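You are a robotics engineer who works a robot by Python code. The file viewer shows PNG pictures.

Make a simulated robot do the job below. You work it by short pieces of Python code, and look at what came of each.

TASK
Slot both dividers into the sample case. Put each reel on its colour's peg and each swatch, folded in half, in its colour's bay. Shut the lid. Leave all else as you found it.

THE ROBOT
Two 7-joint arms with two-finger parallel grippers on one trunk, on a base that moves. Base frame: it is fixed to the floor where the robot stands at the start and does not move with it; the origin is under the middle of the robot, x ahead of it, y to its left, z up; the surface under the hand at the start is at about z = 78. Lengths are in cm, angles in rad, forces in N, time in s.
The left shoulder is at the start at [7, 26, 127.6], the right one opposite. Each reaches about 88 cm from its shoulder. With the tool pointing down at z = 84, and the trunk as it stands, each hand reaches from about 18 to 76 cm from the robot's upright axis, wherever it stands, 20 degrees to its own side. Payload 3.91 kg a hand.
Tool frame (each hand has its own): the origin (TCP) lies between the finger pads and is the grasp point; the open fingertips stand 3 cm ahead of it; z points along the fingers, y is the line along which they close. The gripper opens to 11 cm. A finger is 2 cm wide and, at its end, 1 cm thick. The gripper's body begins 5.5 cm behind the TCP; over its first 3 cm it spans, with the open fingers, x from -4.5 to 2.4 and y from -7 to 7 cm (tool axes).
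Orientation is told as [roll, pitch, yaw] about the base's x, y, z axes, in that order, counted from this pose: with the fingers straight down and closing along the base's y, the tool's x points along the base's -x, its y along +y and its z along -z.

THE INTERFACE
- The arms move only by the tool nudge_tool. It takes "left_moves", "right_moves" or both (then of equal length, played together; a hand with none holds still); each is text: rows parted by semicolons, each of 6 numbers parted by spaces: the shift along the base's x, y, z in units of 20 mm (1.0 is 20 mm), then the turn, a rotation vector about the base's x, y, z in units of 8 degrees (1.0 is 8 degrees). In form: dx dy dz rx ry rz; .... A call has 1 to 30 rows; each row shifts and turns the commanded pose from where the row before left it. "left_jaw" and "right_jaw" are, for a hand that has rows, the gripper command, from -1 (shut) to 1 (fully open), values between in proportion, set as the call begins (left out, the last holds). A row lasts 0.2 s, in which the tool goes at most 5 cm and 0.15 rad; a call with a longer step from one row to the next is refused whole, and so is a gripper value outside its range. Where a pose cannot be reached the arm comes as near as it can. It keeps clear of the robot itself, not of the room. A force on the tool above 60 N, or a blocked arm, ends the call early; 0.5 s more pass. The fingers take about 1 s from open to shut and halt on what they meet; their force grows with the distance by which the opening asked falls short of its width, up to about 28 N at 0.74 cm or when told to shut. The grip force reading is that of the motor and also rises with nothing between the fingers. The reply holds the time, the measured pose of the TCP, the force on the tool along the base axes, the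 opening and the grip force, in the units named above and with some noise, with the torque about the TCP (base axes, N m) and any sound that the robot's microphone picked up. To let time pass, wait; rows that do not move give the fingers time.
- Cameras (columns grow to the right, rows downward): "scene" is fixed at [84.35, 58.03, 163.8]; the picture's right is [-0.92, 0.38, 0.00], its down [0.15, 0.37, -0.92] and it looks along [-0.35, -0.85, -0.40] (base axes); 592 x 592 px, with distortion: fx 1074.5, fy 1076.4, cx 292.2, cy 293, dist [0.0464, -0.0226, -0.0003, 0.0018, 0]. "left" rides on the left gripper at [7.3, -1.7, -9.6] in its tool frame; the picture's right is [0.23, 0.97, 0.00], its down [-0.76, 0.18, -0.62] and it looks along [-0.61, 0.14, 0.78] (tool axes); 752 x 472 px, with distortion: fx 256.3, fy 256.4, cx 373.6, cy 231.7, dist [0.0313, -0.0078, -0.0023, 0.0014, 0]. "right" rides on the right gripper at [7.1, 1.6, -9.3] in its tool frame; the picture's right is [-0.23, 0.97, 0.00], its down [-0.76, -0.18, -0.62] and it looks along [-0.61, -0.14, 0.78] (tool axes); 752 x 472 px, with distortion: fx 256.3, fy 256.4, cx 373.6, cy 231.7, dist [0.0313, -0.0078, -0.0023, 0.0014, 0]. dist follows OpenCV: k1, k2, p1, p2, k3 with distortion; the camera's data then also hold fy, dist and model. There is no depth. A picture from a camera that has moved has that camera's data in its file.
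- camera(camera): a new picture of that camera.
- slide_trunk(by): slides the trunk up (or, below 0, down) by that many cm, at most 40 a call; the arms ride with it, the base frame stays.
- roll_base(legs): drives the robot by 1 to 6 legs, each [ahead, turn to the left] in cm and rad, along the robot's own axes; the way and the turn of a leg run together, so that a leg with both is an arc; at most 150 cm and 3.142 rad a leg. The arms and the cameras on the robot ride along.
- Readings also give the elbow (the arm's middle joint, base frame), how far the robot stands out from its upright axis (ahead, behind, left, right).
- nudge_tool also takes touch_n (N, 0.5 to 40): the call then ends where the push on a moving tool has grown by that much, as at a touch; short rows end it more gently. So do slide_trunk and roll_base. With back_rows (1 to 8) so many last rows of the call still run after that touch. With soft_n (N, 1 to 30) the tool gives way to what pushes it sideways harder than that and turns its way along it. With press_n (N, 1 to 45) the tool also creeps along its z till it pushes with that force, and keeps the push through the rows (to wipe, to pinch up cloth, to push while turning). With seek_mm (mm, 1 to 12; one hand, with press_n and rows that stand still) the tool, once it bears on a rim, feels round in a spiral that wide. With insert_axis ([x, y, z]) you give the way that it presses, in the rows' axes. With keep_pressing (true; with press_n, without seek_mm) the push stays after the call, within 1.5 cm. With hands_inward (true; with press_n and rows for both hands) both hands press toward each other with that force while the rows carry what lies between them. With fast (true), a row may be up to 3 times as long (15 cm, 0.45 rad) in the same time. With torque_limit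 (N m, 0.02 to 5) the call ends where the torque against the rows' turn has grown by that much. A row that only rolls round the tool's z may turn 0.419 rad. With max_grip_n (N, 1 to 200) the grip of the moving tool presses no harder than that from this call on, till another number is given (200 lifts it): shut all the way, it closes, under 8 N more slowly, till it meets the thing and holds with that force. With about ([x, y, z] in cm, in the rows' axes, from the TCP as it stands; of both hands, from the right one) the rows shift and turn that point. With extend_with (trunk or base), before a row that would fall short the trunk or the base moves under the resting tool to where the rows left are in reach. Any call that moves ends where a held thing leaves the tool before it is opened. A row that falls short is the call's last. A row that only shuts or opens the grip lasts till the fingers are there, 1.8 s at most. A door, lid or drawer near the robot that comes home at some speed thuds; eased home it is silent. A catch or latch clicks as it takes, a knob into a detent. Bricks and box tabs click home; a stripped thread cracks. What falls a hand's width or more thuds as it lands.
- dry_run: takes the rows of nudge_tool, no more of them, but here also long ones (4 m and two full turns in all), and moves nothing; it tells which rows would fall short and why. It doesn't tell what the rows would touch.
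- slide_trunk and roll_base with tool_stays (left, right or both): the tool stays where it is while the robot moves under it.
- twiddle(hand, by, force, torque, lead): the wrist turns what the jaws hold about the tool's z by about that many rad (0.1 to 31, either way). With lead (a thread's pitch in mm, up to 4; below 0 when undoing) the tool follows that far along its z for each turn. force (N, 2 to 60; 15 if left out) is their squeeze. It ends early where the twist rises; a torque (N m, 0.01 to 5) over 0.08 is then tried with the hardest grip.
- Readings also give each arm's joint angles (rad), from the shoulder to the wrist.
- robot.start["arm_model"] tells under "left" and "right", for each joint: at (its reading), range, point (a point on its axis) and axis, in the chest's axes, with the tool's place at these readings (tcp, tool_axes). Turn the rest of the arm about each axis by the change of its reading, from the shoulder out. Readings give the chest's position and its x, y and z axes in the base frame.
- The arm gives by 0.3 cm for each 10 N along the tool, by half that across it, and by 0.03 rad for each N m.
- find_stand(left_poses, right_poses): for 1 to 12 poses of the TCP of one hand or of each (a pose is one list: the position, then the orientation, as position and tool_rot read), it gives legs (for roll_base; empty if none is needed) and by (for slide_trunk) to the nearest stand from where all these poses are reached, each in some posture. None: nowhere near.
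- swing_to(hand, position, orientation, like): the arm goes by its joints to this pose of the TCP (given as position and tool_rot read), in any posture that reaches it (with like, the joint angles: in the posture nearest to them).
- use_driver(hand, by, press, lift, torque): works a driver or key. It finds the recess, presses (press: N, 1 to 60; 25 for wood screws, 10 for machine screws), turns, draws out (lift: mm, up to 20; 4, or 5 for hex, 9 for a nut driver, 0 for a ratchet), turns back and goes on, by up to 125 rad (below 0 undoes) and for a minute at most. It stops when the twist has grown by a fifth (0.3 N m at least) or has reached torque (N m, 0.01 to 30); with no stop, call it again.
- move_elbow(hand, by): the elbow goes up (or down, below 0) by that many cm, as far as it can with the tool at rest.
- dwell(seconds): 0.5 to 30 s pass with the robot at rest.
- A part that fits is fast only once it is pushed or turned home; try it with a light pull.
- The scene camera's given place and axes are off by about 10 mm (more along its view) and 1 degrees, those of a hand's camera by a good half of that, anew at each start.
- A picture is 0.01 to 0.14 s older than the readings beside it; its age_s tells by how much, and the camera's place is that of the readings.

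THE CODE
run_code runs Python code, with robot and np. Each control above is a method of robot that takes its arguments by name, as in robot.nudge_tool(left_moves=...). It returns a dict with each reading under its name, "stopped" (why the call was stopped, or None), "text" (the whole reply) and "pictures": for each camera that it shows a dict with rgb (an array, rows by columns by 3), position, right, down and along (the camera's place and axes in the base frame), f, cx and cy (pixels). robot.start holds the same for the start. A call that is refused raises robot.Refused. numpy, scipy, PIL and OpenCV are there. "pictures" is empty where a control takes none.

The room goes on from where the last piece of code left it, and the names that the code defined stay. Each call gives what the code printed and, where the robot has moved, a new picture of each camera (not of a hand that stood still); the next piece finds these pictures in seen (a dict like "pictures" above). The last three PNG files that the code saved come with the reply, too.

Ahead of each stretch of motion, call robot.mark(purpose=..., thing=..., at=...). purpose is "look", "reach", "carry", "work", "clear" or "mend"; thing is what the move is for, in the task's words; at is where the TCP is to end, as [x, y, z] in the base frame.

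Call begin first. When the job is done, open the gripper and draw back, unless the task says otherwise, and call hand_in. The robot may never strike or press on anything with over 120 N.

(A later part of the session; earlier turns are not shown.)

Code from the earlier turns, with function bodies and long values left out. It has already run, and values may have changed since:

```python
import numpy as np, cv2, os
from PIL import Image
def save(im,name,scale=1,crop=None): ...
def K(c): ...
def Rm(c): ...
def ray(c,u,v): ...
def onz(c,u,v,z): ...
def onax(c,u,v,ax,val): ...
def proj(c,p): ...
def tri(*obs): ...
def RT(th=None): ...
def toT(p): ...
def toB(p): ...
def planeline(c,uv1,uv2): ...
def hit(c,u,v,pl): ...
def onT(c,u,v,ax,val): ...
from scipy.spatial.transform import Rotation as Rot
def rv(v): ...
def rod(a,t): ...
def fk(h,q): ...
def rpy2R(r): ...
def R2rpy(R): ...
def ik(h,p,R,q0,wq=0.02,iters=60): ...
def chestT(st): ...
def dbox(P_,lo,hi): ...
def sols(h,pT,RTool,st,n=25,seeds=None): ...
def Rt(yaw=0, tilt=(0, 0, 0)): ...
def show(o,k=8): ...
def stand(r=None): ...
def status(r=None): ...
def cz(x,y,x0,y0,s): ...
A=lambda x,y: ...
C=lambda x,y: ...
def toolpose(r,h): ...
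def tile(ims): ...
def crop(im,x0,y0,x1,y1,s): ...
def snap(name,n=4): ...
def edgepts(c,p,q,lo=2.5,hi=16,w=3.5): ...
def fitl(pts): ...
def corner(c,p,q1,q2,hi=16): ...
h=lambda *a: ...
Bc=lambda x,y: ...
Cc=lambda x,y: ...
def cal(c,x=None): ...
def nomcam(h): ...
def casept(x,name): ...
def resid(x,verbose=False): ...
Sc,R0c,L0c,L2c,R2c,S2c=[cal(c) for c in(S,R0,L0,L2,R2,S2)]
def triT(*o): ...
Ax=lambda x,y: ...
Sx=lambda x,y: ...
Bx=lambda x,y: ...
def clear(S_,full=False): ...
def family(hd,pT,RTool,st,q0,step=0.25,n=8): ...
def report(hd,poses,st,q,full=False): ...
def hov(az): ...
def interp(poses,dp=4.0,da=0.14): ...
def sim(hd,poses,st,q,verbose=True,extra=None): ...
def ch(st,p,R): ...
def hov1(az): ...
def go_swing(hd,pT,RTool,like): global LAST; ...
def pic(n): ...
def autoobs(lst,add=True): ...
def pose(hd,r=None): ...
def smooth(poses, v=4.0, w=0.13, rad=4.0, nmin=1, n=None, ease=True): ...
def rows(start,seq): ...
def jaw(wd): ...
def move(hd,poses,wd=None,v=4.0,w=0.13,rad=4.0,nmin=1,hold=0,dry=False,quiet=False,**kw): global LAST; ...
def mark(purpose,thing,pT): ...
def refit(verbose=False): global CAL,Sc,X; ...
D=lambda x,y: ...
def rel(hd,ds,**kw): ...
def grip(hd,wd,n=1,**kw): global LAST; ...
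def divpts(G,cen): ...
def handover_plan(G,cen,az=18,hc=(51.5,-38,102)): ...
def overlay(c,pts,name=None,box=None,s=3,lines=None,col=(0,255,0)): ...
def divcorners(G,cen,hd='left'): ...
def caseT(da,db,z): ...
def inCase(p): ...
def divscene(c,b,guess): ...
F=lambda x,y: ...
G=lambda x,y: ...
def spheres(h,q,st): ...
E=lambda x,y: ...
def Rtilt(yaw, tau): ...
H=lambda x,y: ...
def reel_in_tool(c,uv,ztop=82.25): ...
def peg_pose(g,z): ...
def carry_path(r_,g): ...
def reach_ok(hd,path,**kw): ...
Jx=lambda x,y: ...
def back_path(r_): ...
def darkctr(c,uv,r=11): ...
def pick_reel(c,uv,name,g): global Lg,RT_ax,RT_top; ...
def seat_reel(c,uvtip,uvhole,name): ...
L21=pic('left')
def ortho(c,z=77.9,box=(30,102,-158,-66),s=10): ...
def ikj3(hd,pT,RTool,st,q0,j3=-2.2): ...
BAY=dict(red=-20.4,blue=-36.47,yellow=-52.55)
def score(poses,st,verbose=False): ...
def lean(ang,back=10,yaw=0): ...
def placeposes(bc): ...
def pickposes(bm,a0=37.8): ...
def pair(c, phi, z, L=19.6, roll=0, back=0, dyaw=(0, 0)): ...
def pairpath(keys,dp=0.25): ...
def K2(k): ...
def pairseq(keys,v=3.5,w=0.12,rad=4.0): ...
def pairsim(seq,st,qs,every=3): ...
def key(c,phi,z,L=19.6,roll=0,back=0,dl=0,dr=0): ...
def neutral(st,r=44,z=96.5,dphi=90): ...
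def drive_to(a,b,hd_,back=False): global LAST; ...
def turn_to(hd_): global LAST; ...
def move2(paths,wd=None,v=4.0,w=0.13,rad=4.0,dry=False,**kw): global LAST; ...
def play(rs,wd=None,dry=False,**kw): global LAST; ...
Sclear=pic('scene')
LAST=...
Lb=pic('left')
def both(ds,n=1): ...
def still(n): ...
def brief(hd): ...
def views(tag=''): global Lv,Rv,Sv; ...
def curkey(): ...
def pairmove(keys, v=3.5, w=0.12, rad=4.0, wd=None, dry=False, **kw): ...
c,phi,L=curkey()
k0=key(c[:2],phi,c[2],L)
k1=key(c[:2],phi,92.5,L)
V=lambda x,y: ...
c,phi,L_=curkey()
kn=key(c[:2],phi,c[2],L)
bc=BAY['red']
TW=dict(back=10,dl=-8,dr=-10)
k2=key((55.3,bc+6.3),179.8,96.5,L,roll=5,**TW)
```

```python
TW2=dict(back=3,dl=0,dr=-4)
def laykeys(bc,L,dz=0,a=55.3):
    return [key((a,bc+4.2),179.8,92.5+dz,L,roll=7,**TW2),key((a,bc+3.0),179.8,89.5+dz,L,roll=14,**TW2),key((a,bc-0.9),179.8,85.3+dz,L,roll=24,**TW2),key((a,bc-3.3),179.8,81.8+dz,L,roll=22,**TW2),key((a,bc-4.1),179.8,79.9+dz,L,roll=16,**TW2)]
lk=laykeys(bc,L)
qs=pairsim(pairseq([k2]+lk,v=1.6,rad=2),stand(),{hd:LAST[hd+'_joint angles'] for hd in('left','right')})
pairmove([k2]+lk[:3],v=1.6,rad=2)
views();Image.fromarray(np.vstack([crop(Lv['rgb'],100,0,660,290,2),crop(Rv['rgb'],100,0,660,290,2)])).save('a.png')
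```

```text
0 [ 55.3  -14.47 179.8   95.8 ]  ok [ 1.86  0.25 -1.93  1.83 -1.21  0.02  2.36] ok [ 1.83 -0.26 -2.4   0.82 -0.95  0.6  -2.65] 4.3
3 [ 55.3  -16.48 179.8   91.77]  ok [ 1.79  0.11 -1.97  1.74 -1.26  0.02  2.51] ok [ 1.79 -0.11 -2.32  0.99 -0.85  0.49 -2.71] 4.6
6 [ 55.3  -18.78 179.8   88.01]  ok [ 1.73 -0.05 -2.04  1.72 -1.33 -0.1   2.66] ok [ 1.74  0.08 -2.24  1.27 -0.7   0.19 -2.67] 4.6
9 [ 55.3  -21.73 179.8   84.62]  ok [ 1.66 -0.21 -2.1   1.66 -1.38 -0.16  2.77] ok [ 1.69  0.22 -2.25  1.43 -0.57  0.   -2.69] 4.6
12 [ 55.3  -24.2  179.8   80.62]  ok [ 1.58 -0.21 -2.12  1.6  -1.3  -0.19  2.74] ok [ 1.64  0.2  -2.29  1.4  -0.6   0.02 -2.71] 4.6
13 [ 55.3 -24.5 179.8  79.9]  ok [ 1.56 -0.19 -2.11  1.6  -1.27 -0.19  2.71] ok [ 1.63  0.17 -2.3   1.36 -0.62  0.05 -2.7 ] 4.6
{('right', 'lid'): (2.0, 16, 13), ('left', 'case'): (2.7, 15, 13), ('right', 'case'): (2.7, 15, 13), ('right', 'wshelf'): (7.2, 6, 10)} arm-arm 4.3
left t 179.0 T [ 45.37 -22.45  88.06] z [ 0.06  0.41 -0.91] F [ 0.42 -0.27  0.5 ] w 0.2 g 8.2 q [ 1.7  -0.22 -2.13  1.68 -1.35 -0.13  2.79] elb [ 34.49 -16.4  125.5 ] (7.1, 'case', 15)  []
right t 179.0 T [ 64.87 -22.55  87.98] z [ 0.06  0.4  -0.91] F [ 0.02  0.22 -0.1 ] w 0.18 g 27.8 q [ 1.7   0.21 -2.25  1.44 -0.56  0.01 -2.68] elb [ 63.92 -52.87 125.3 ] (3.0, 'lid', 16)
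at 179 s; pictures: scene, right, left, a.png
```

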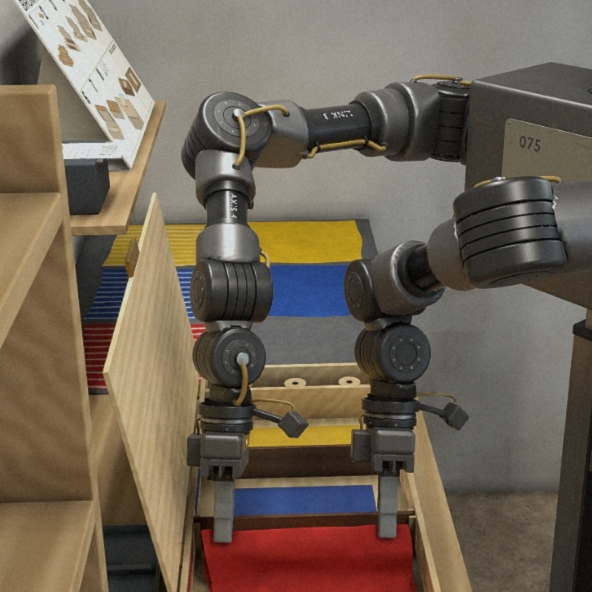

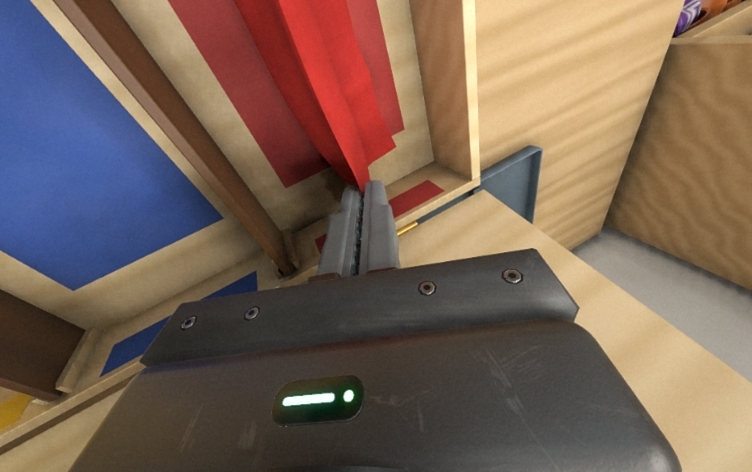

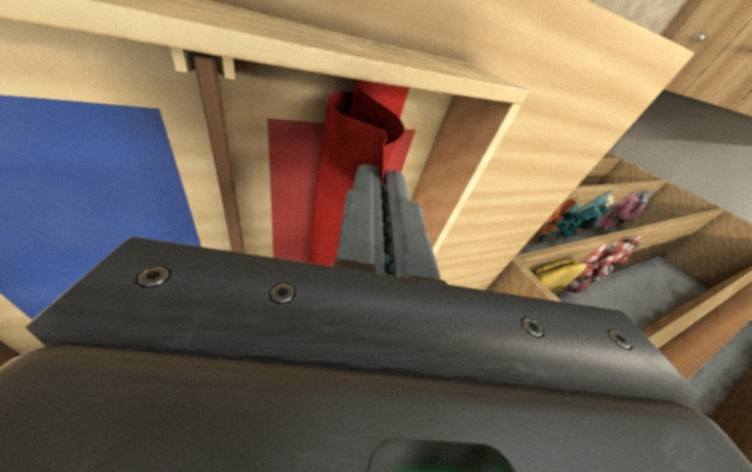

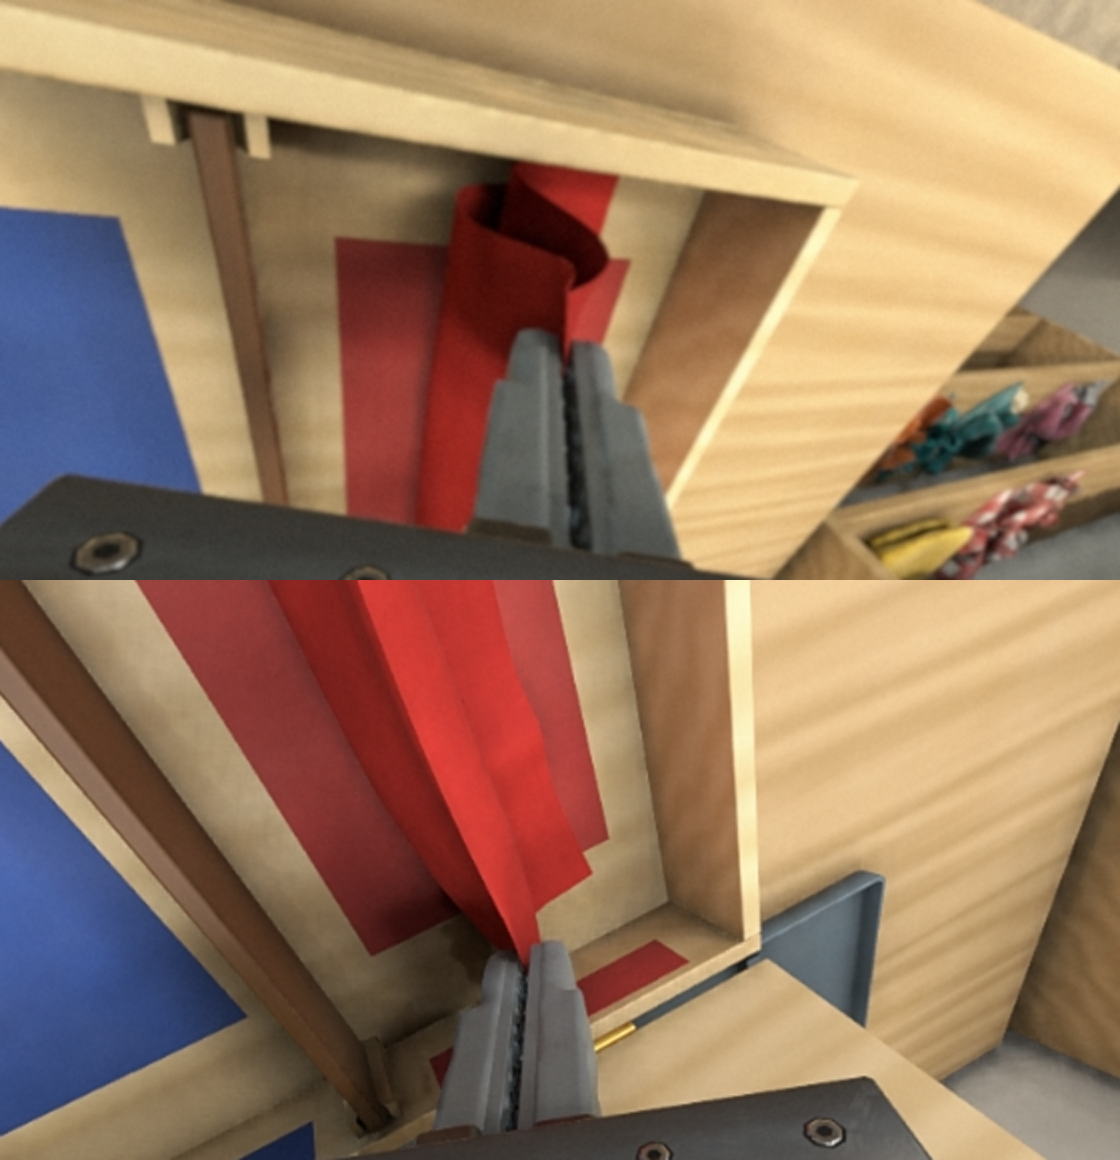

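```python
Lc_,Rc2=cal(Lv),cal(Rv)
for p in [(408,88),(400,112)]:print('L',onT(Lc_,*p,2,78.6))
for p in [(396,147),(370,65),(348,0)]:print('R',onT(Rc2,*p,2,78.6))
print('wall',onT(Rc2,433,161,2,78.47),'bulge',onT(Lc_,327,100,2,80),onT(Lc_,310,260,2,80))
Image.fromarray(tile([ortho(Lv,78.6,(38,72,-32,-10),22),ortho(Rv,78.6,(38,72,-32,-10),22)])).save('a.png')
```

```text
L [ 42.46 -16.62  78.6 ]
L [ 44.04 -16.72  78.6 ]
R [ 66.08 -16.    78.6 ]
R [ 59.8  -16.35  78.6 ]
R [ 56.28 -16.64  78.6 ]
wall [ 69.12 -12.7   78.47] bulge [ 43.32 -22.63  80.  ] [ 57.3  -22.82  80.  ]
at 179 s; pictures: a.png
```

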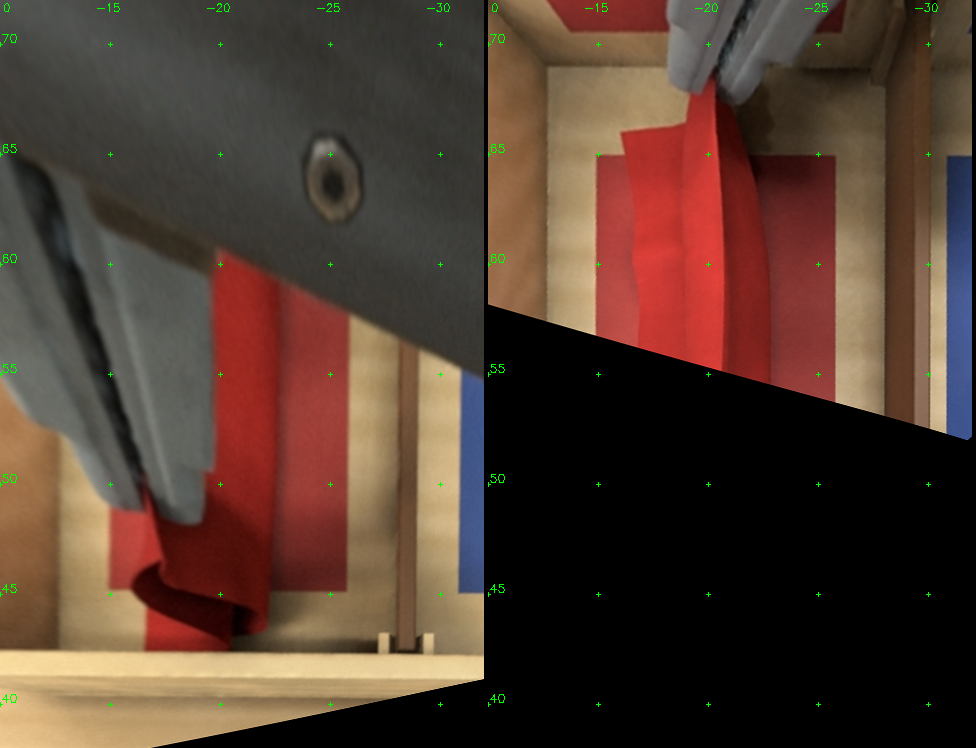

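```python
def laykeys(bc,L,dz=0,a=55.3):
    return [key((a,bc+9.0),179.8,96.3,L,roll=25,**TW2),key((a,bc+8.3),179.8,93.2,L,roll=25,**TW2),key((a,bc+3.7),179.8,89.5,L,roll=25,**TW2),key((a,bc-0.5),179.8,84.7+dz,L,roll=24,**TW2),key((a,bc-3.3),179.8,81.3+dz,L,roll=21,**TW2),key((a,bc-4.1),179.8,79.9+dz,L,roll=16,**TW2)]
kc=lk[2];lk=laykeys(bc,L,a=55.45)
up=[kc,key((55.4,bc+3.0),179.8,92.5,L,roll=24,**TW2),key((55.45,bc+4.5),179.8,96.3,L,roll=25,**TW2),lk[0]]
qs=pairsim(pairseq(up,v=2.5,rad=2),stand(),{hd:LAST[hd+'_joint angles'] for hd in('left','right')})
mark("mend","plain red swatch",K2(lk[-1])['left'][0])
pairmove(up,v=2.5,rad=2)
views();Image.fromarray(np.vstack([crop(Lv['rgb'],100,0,660,290,2),crop(Rv['rgb'],100,0,660,290,2)])).save('a.png')
```

```text
0 [ 55.31 -20.72 179.8   86.37]  ok [ 1.72 -0.2  -2.12  1.69 -1.35 -0.11  2.78] ok [ 1.72  0.21 -2.24  1.43 -0.57  0.02 -2.68] 4.6
3 [ 55.4  -17.43 179.8   92.59]  ok [ 1.85 -0.11 -2.06  1.76 -1.38 -0.03  2.72] ok [ 1.81  0.15 -2.2   1.36 -0.65  0.14 -2.64] 4.6
6 [ 55.45 -12.49 179.8   96.3 ]  ok [ 1.92 -0.   -2.07  1.76 -1.38 -0.    2.6 ] ok [ 1.83  0.03 -2.19  1.16 -0.68  0.28 -2.65] 4.6
7 [ 55.45 -11.4  179.8   96.3 ]  ok [ 1.92  0.02 -2.08  1.75 -1.37 -0.01  2.57] ok [ 1.82 -0.   -2.19  1.1  -0.68  0.31 -2.66] 4.6
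{('right', 'wshelf'): (7.7, 6, 0), ('right', 'lid'): (3.0, 16, 0)} arm-arm 4.6
left t 181.1 T [ 45.5  -12.67  98.95] z [ 0.05  0.42 -0.91] F [ 0.98 -0.06  0.9 ] w 0.2 g 8.5 q [ 2.   -0.03 -2.21  1.76 -1.23  0.06  2.6 ] elb [ 29.27 -11.63 136.5 ] (17.9, 'case', 15)  []
right t 181.1 T [ 65.1  -12.73  99.1 ] z [ 0.05  0.43 -0.9 ] F [-0.63 -0.02 -0.3 ] w 0.18 g 28.2 q [ 1.82  0.   -2.19  1.11 -0.68  0.3  -2.66] elb [ 58.81 -46.67 130.1 ] (4.5, 'lid', 16)
at 182 s; pictures: scene, right, left, a.png
```

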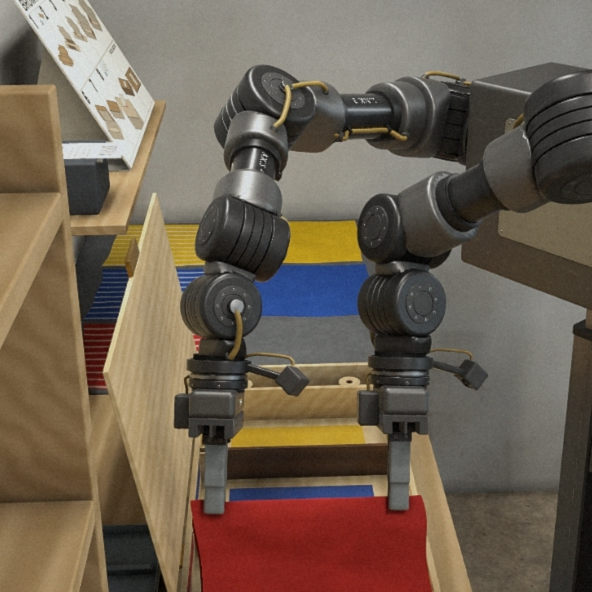

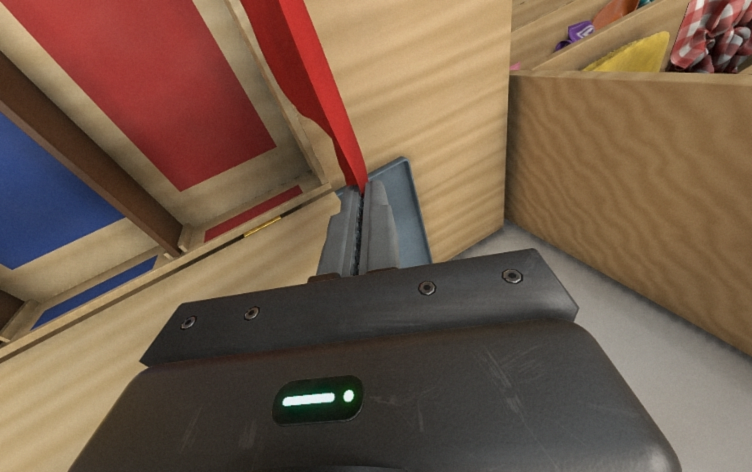

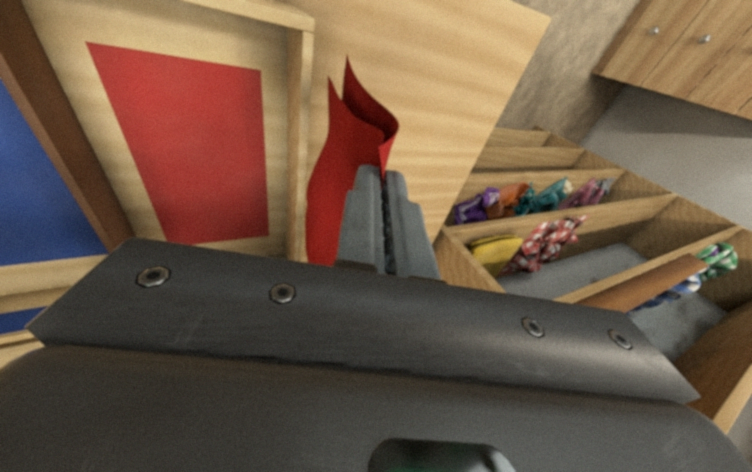

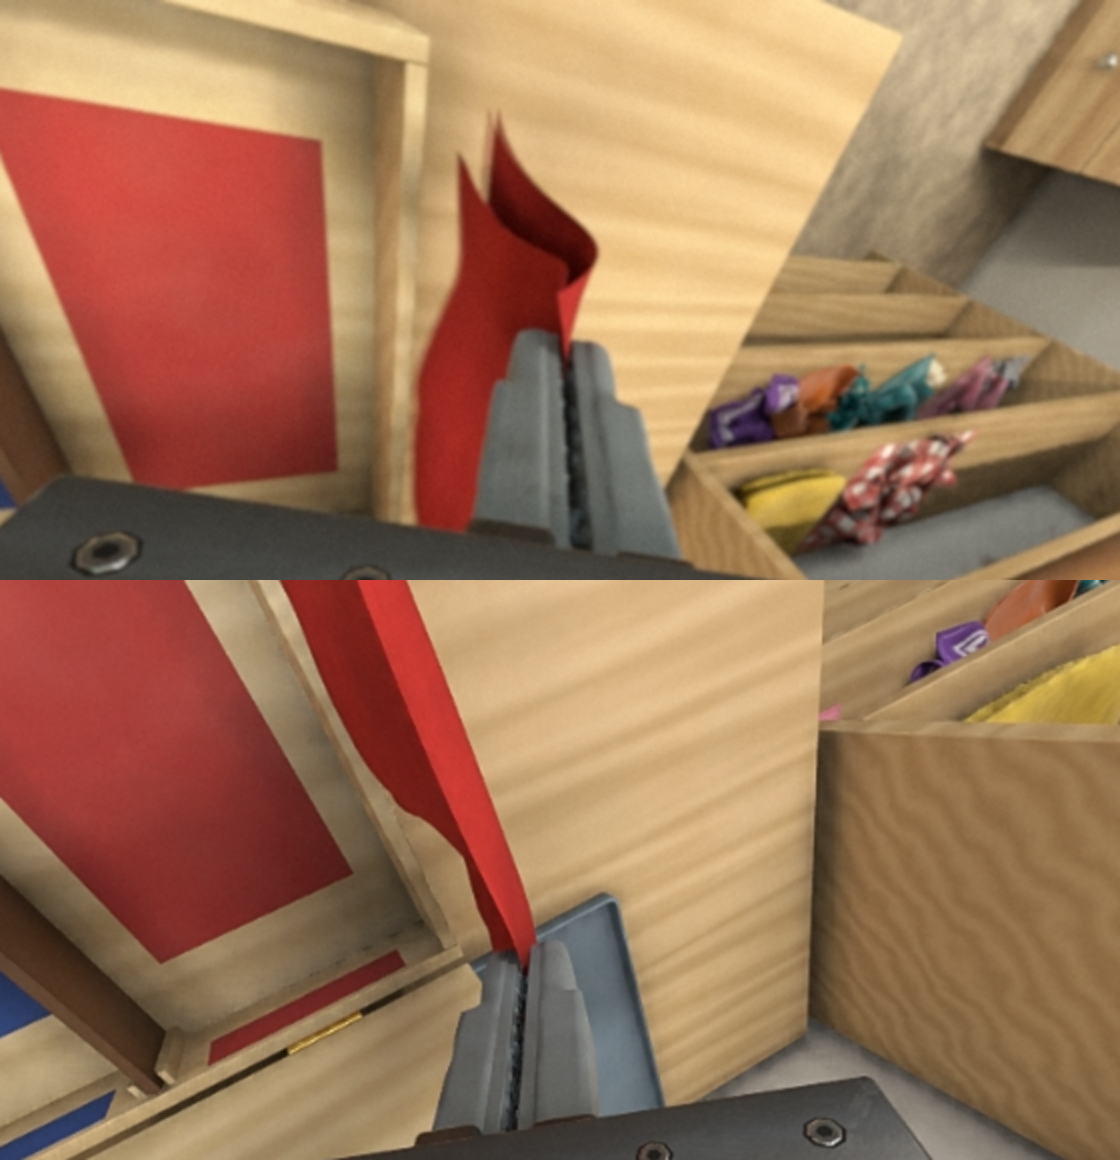

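```python
def laykeys(bc,L,dz=0,a=55.3):
    return [key((a,bc+9.0),179.8,96.3,L,roll=25,**TW2),key((a,bc+9.9),179.8,93.2,L,roll=25,**TW2),key((a,bc+3.7),179.8,89.5,L,roll=25,**TW2),key((a,bc-0.5),179.8,84.7+dz,L,roll=24,**TW2),key((a,bc-3.3),179.8,81.3+dz,L,roll=21,**TW2),key((a,bc-4.1),179.8,79.9+dz,L,roll=16,**TW2)]
lk=laykeys(bc,L,a=55.45)
mark("carry","plain red swatch",K2(lk[-1])['left'][0])
pairmove(lk[:5],v=1.5,rad=1.5)
views();Image.fromarray(np.vstack([crop(Lv['rgb'],100,0,660,290,2),crop(Rv['rgb'],100,0,660,290,2)])).save('a.png')
Image.fromarray(tile([ortho(Lv,78.7,(38,72,-32,-10),22),ortho(Rv,78.7,(38,72,-32,-10),22)])).save('b.png')
```

```text
left t 186.3 T [ 45.52 -24.75  84.15] z [ 0.06  0.36 -0.93] F [ 0.34 -0.62  0.9 ] w 0.2 g 7.9 q [ 1.63 -0.26 -2.18  1.61 -1.27 -0.15  2.78] elb [ 35.08 -17.68 122.7 ] (3.6, 'case', 15)  []
right t 186.3 T [ 65.09 -24.83  84.  ] z [ 0.05  0.36 -0.93] F [-0.48  0.14 -0.1 ] w 0.18 g 27.8 q [ 1.64  0.22 -2.29  1.43 -0.55 -0.01 -2.71] elb [ 64.25 -53.17 123.  ] (2.1, 'lid', 16)
at 186 s; pictures: scene, right, left, a.png, b.png
```

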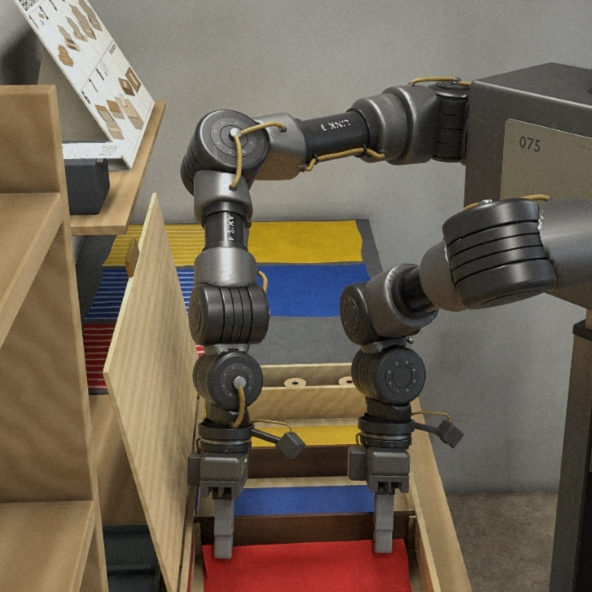

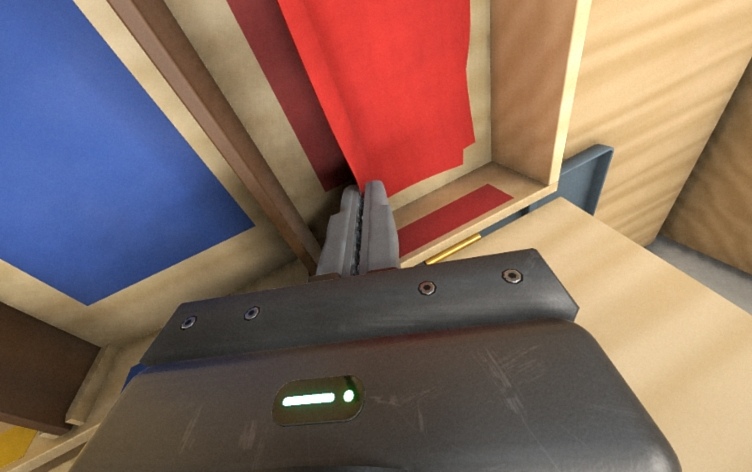

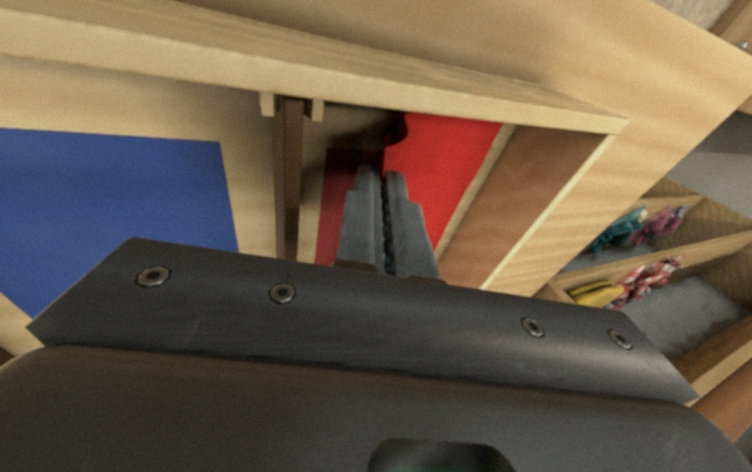

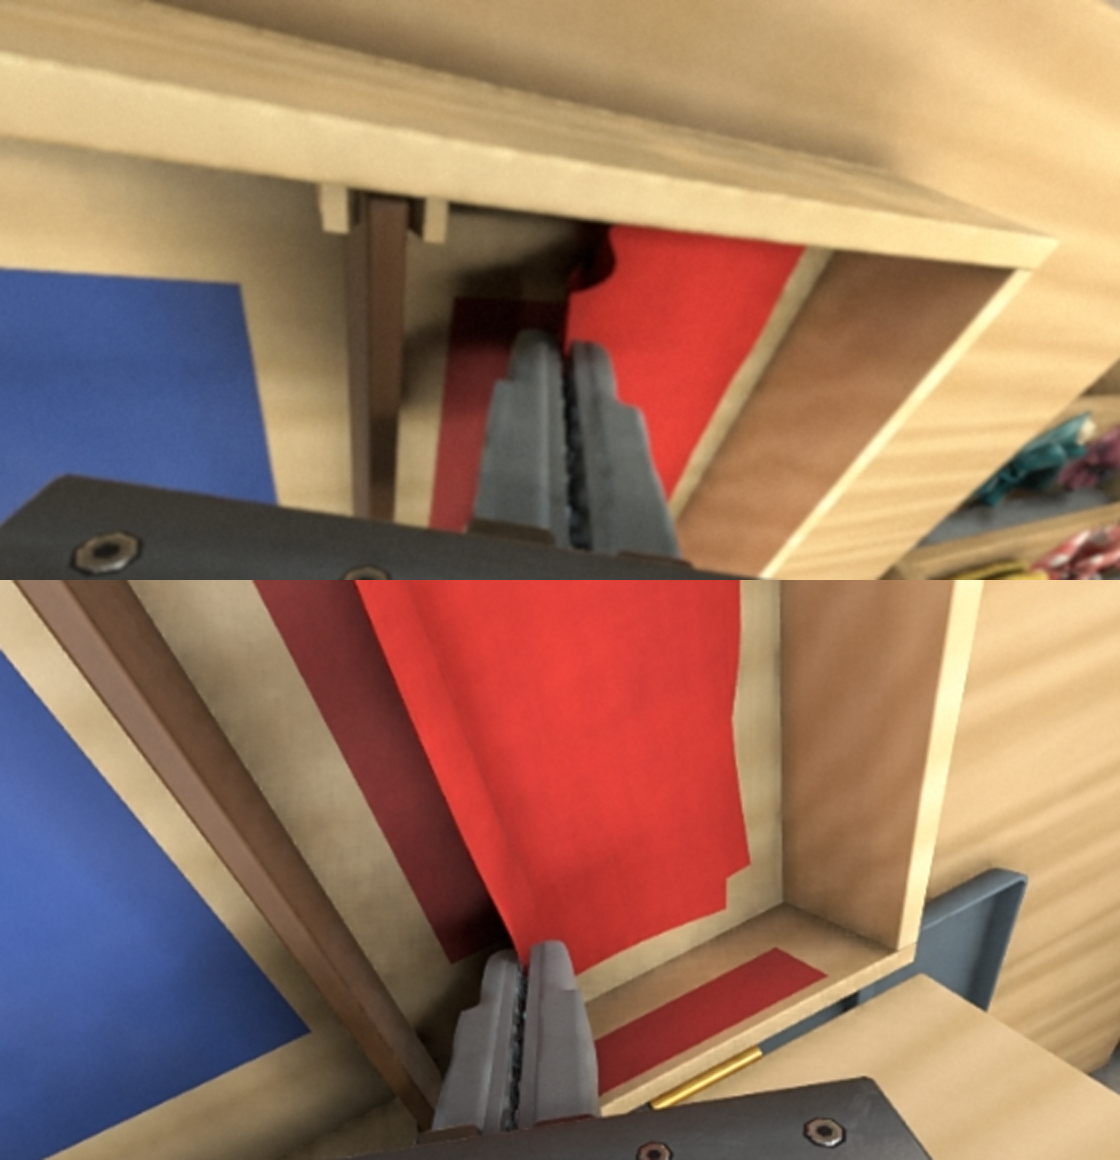

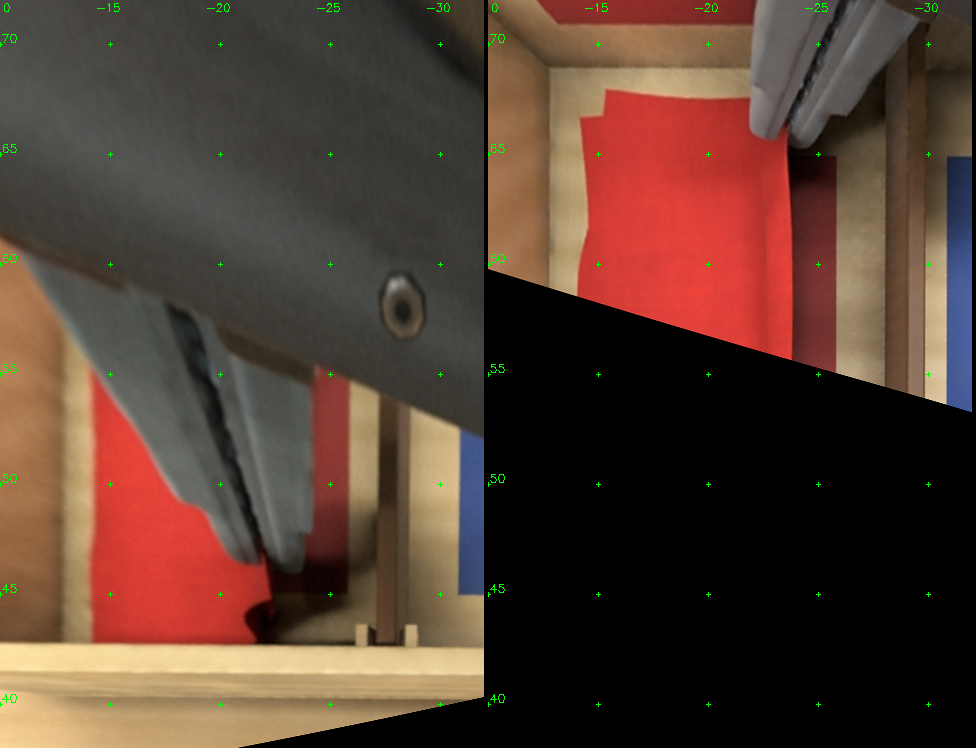

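```python
pairmove(lk[4:],v=1.0)
def release(up=7):
    mark("clear",THING,pose('left')[0]+[0,0,up])
    play(still(1),wd=1.5)
    move2({hd:[(pose(hd)[0]-pose(hd)[1][:,2]*up,pose(hd)[1])] for hd in('left','right')},v=1.8)
THING="plain red swatch"
release(8)
views();Image.fromarray(np.vstack([crop(Lv['rgb'],100,0,660,290,2),crop(Rv['rgb'],100,0,660,290,2)])).save('a.png')
Image.fromarray(tile([ortho(Lv,78.7,(38,72,-32,-10),22),ortho(Rv,78.7,(38,72,-32,-10),22)])).save('b.png')
```

```text
left t 187.7 T [ 45.43 -25.26  82.73] z [ 0.06  0.28 -0.96] F [ 0.96 -0.28  0.3 ] w 0.2 g 7.9 q [ 1.59 -0.2  -2.15  1.61 -1.22 -0.17  2.73] elb [ 34.37 -15.8  121.3 ] (2.6, 'case', 15)  []
right t 187.7 T [ 65.09 -25.28  82.84] z [ 0.06  0.27 -0.96] F [-0.8   0.13 -0.1 ] w 0.18 g 27.6 q [ 1.64  0.17 -2.31  1.36 -0.62  0.05 -2.7 ] elb [ 63.27 -51.41 122.6 ] (1.8, 'lid', 16)  
left t 188.6 T [ 45.42 -25.23  82.7 ] z [ 0.06  0.28 -0.96] F [-0.05 -0.44  0.6 ] w 1.52 g 0.0 q [ 1.59 -0.2  -2.15  1.61 -1.22 -0.17  2.73] elb [ 34.37 -15.8  121.3 ] (2.6, 'case', 15)  []
right t 188.6 T [ 65.11 -25.26  82.82] z [ 0.06  0.27 -0.96] F [ 0.39 -0.18 -0.3 ] w 1.48 g 0.0 q [ 1.64  0.17 -2.31  1.36 -0.62  0.05 -2.7 ] elb [ 63.27 -51.41 122.6 ] (1.8, 'lid', 16)  
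left t 190.3 T [ 44.94 -27.51  90.35] z [ 0.06  0.28 -0.96] F [-0.07 -0.67  0.3 ] w 1.52 g 0.0 q [ 1.75 -0.22 -2.04  1.75 -1.29 -0.05  2.85] elb [ 34.41 -16.75 127.5 ] (10.3, 'case', 15)  []
right t 190.3 T [ 64.64 -27.46  90.45] z [ 0.06  0.27 -0.96] F [ 0.15  0.16 -0.1 ] w 1.48 g 0.1 q [ 1.8   0.25 -2.27  1.57 -0.7   0.06 -2.63] elb [ 64.34 -54.53 128.9 ] (3.7, 'lid', 16)
at 190 s; pictures: scene, right, left, a.png, b.png
```

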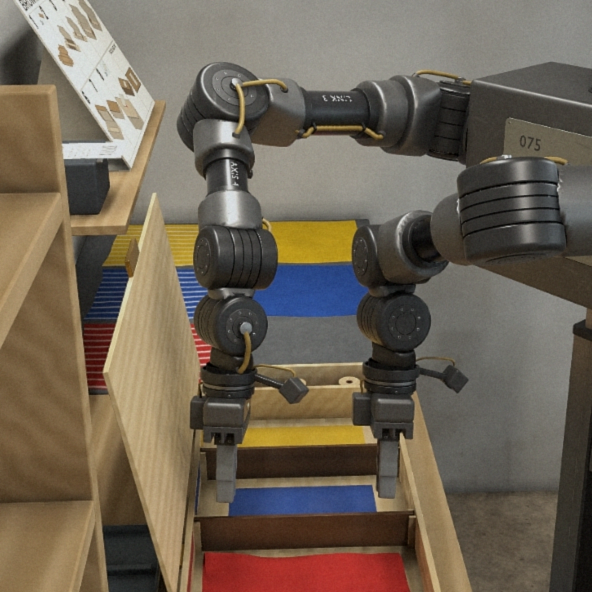

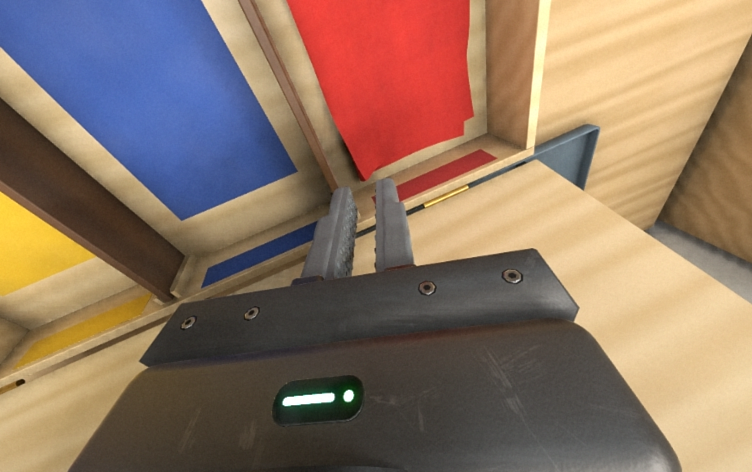

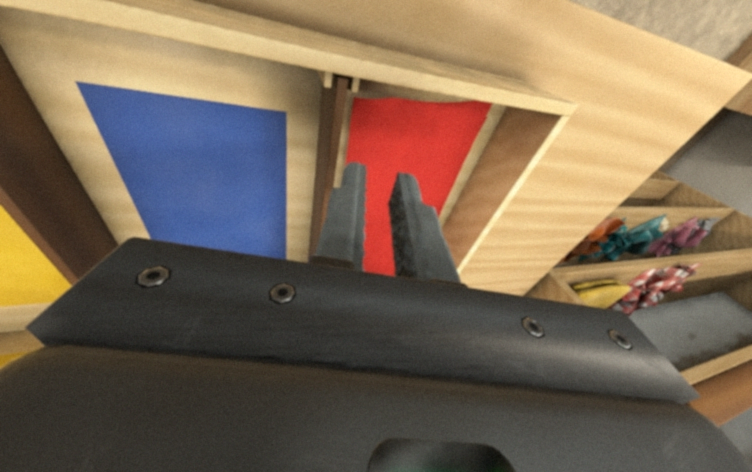

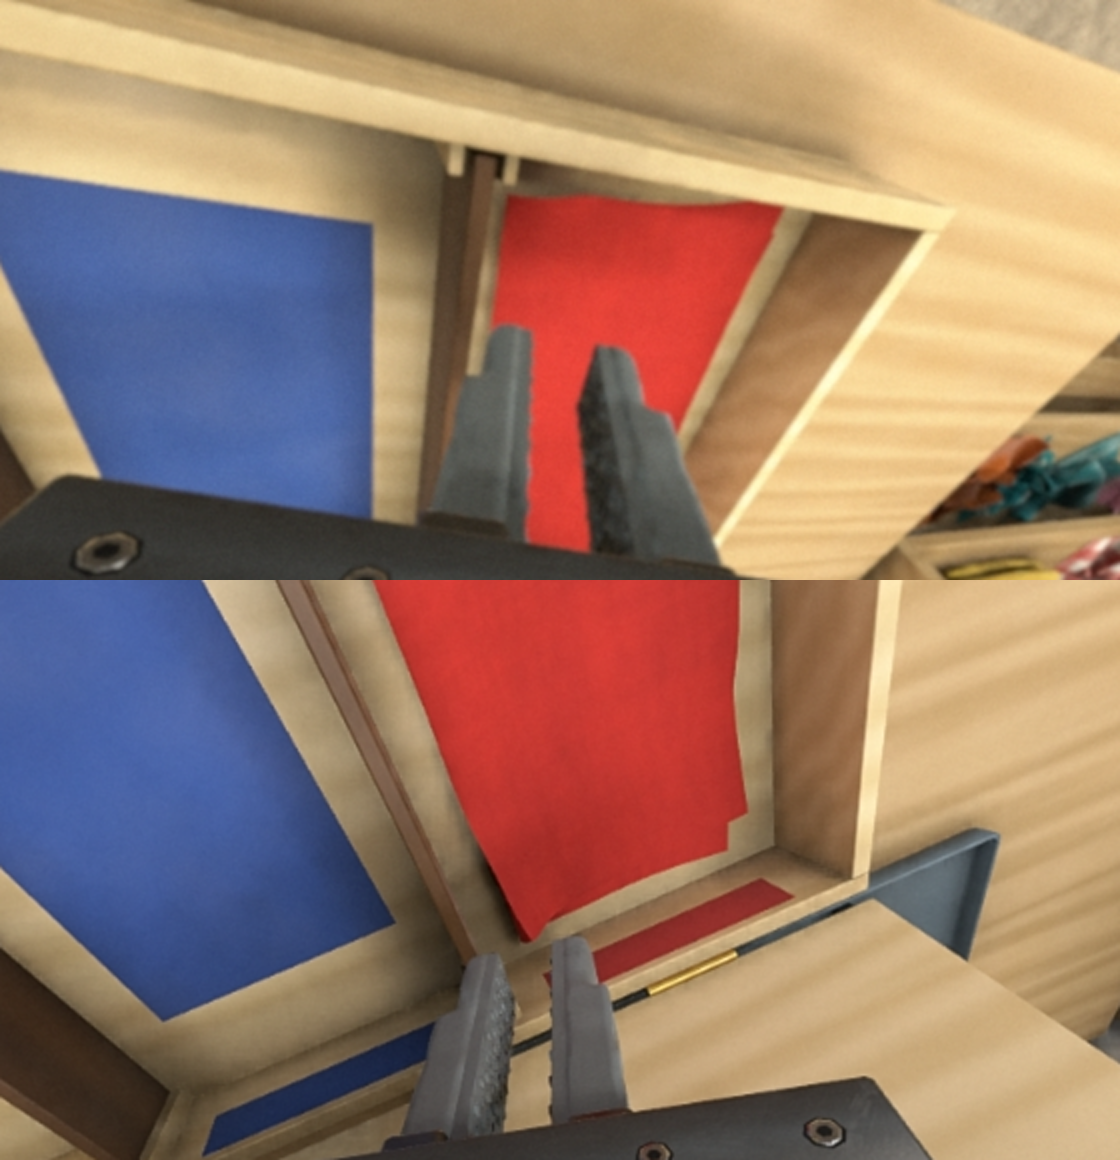

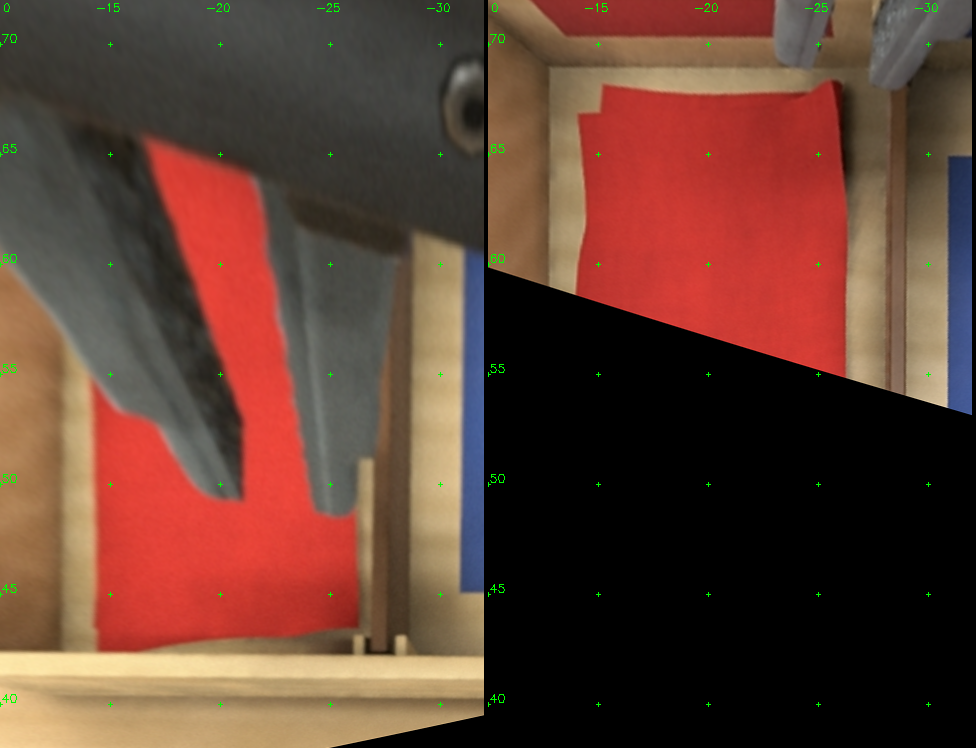

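```python
def to_wait(hd_next,left=(50,10),right=(40,-28),z=100,wd=5.0):
    st=stand();Rc,tc=chestT(st);yaw=180-hd_next;paths={}
    for hd,xy in(('left',left),('right',right)):
        p,R=pose(hd);pt=Rc@np.array([*xy,0])+tc;pt[2]=z;Rf_=Rc@Rt(yaw)
        mid=p+(pt-p)*0.25;mid[2]=max(p[2],z-3);wv=Rot.from_matrix(Rf_@R.T).as_rotvec()
        paths[hd]=[(mid,rv(wv*0.25)@R),(pt,Rf_)]
    for hd in paths: sim(hd,[pose(hd)]+paths[hd],st,LAST[hd+'_joint angles'],False)
    move2(paths,wd=wd,v=4.5,w=0.14)
stP=(*stand()[:2],np.radians(-48),stand()[3])
print(score(pickposes(-85.3),stP,True))
q,m=ikj3('left',(50,-85.3,100),Rt(180),stP,[1.7,0.2,-2.2,1.4,-0.9,0.2,0.4],-2.0)
sim('left',[((50,-85.3,100),Rt(180)),((68,-85.3,88),Rt(180)),((70.7,-85.3,81),Rt(180)),((41,-85.3,81),Rt(180))],stP,q)
Image.fromarray(tile([ortho(Sclear,box=(55,100,-102,-68),s=14),ortho(Lb,box=(55,100,-102,-68),s=14),ortho(L21,box=(55,100,-102,-68),s=14)])).save('a.png')
THING="striped red swatch";mark("reach",THING,(70.7,-85.3,81))
to_wait(-48)
turn_to(-48)
```

```text
left (60.099999999999994, -85.3, 80.9) [ 1.57  0.24 -2.2   1.39 -0.95  0.11  0.45] 0.52 [ 63.48 -65.95 120.7 ] {'lid': (7.8, 6)}
    right (40.5, -85.3, 80.9) [ 1.59 -0.19 -2.2   1.58 -0.94  0.01 -0.64] 0.42 [ 26.61 -98.29 121.34] {}
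    left (60.099999999999994, -85.3, 96) [ 1.9   0.28 -2.2   1.6  -1.03  0.31  0.57] 0.44 [ 63.34 -63.75 132.88] {}
    right (40.5, -85.3, 96) [ 2.04 -0.19 -2.2   1.81 -0.77  0.29 -0.43] 0.41 [ 24.58 -95.81 137.39] {}
0.41433978049993586
[ 68.  -85.3  88. ] ok [ 1.71  0.3  -2.26  1.27 -0.98  0.31  0.29] elb [ 64.66 -64.17 125.74] {'wshelf': (5.2, 13)}
[ 70.7 -85.3  81. ] ok [ 1.56  0.25 -2.32  1.04 -0.89  0.35  0.19] elb [ 63.67 -65.64 120.01] {'wshelf': (4.7, 12), 'lid': (6.2, 8)}
[ 41.  -85.3  81. ] ok [ 1.53 -0.   -2.09  1.69 -1.06 -0.1   0.95] elb [ 56.76 -72.53 119.32] {}
worst {'wshelf': (4.7, 12, 1), 'lid': (6.2, 8, 1)}
worst {}
worst {'wshelf': (5.3, 6, 1), 'lid': (4.6, 16, 0)}
left t 193.6 T [ 43.14 -16.49 100.02] z [-0.  0. -1.] F [-0.09 -0.04  0.7 ] w 5.0 g 0.0 q [ 2.    0.18 -2.09  1.82 -1.05  0.3   0.87] elb [ 24.32  -5.27 136.6 ] (21.1, 'case', 17)  []
right t 193.6 T [ 58.26 -52.82 100.06] z [-0.  0. -1.] F [ 0.21  0.29 -0.3 ] w 4.98 g 0.0 q [ 2.11  0.71 -2.19  2.34 -1.12  0.13 -0.87] elb [ 66.11 -72.88 136.4 ] (5.4, 'wshelf', 6)  
stand 9.528872689690484 -54.892165973512746 -46.82846959045376 122.37 None
at 198 s; pictures: scene, right, left, a.png
```

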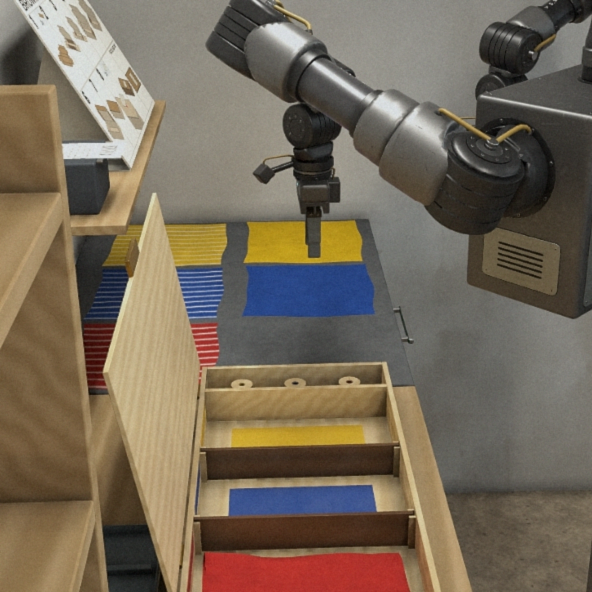

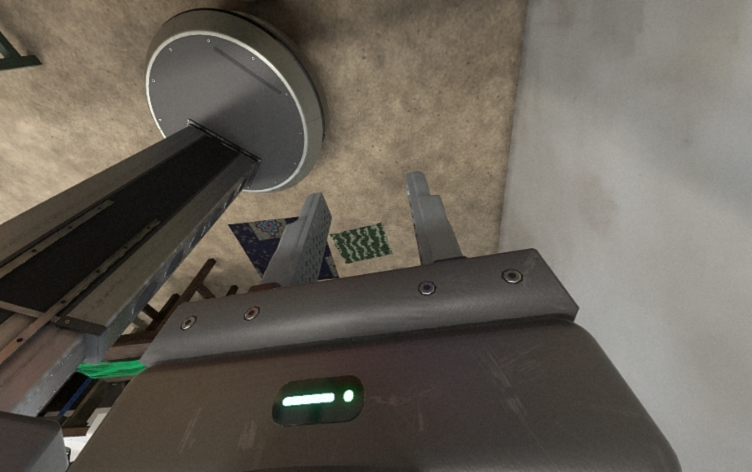

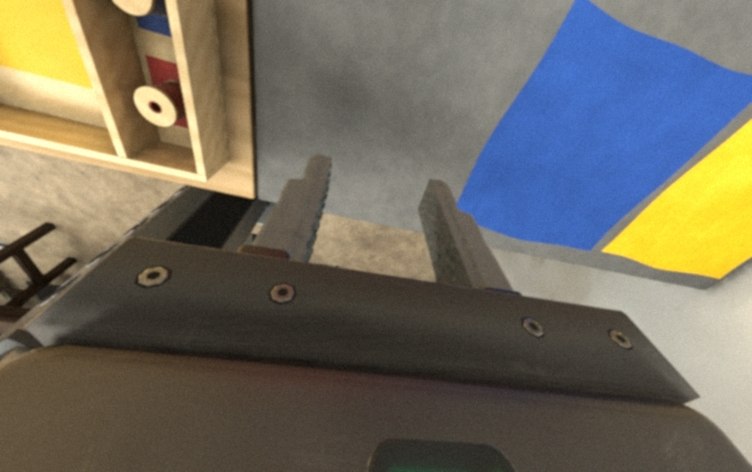

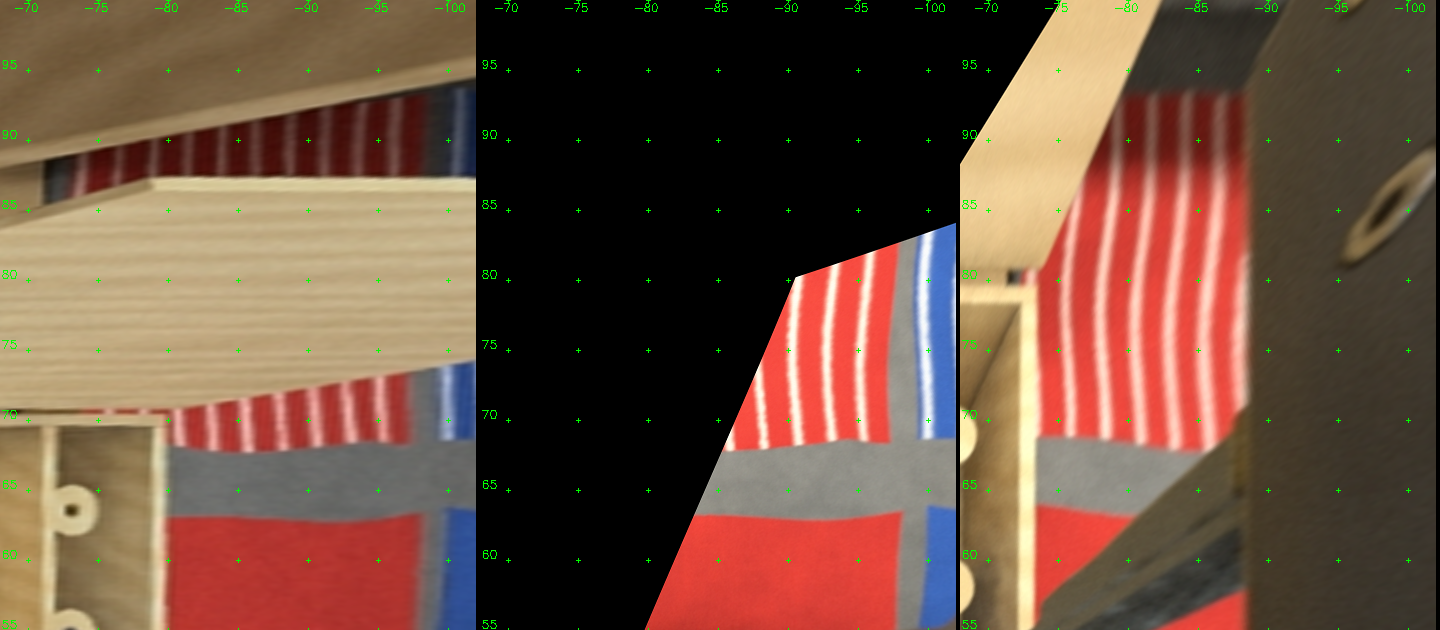

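```python
def slide_forward(bm,a0=71.0,dist=29.5,db=0.0):
    global LAST
    Rv_=Rt(180)
    mark("reach",THING,(a0,bm,81.1))
    path=[((a0-7,bm,89),Rv_),((a0,bm,84.5),Rv_),((a0,bm,81.35),Rv_)]
    assert reach_ok('left',path)
    move('left',path,v=4,rad=2.5)
    mark("work",THING,(a0-dist,bm+db,81.1))
    LAST=robot.nudge_tool(left_moves=';'.join(['0 0 0 0 0 0']*3),press_n=3.5);brief('left')
    p,R=pose('left');rs=rows((p,R),smooth([(p,R),(p+[-dist,db,0],R)],v=2.5))
    LAST=robot.nudge_tool(left_moves=';'.join(rs),press_n=3.5);brief('left')
slide_forward(-85.1)
Lv=pic('left');Sv=pic('scene');Image.fromarray(tile([ortho(Sv,box=(32,100,-108,-68),s=12),ortho(Lv,box=(32,100,-108,-68),s=12)])).save('a.png')
```

```text
left t 200.7 T [ 70.91 -85.21  81.44] z [-0.  0. -1.] F [-0.27 -0.42  0.5 ] w 5.0 g 0.1 q [ 1.52  0.23 -2.18  0.95 -1.02  0.3   0.06] elb [ 63.38 -65.04 118.6 ] (3.9, 'wshelf', 12)  []
left t 201.5 T [ 70.92 -85.2   81.1 ] z [-0.  0. -1.] F [-0.46 -0.49  1.1 ] w 5.0 g 0.2 q [ 1.51  0.23 -2.18  0.94 -1.01  0.3   0.06] elb [ 63.28 -65.08 118.4 ] (4.1, 'wshelf', 12)  []
left t 204.8 T [ 41.55 -85.15  81.11] z [ 0.  0. -1.] F [2.53 0.1  4.3 ] w 5.0 g 0.1 q [ 1.44  0.03 -1.94  1.66 -1.21 -0.16  0.86] elb [ 57.67 -70.61 116.4 ] (8.4, 'table', 16)  []
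at 205 s; pictures: scene, left, a.png
```

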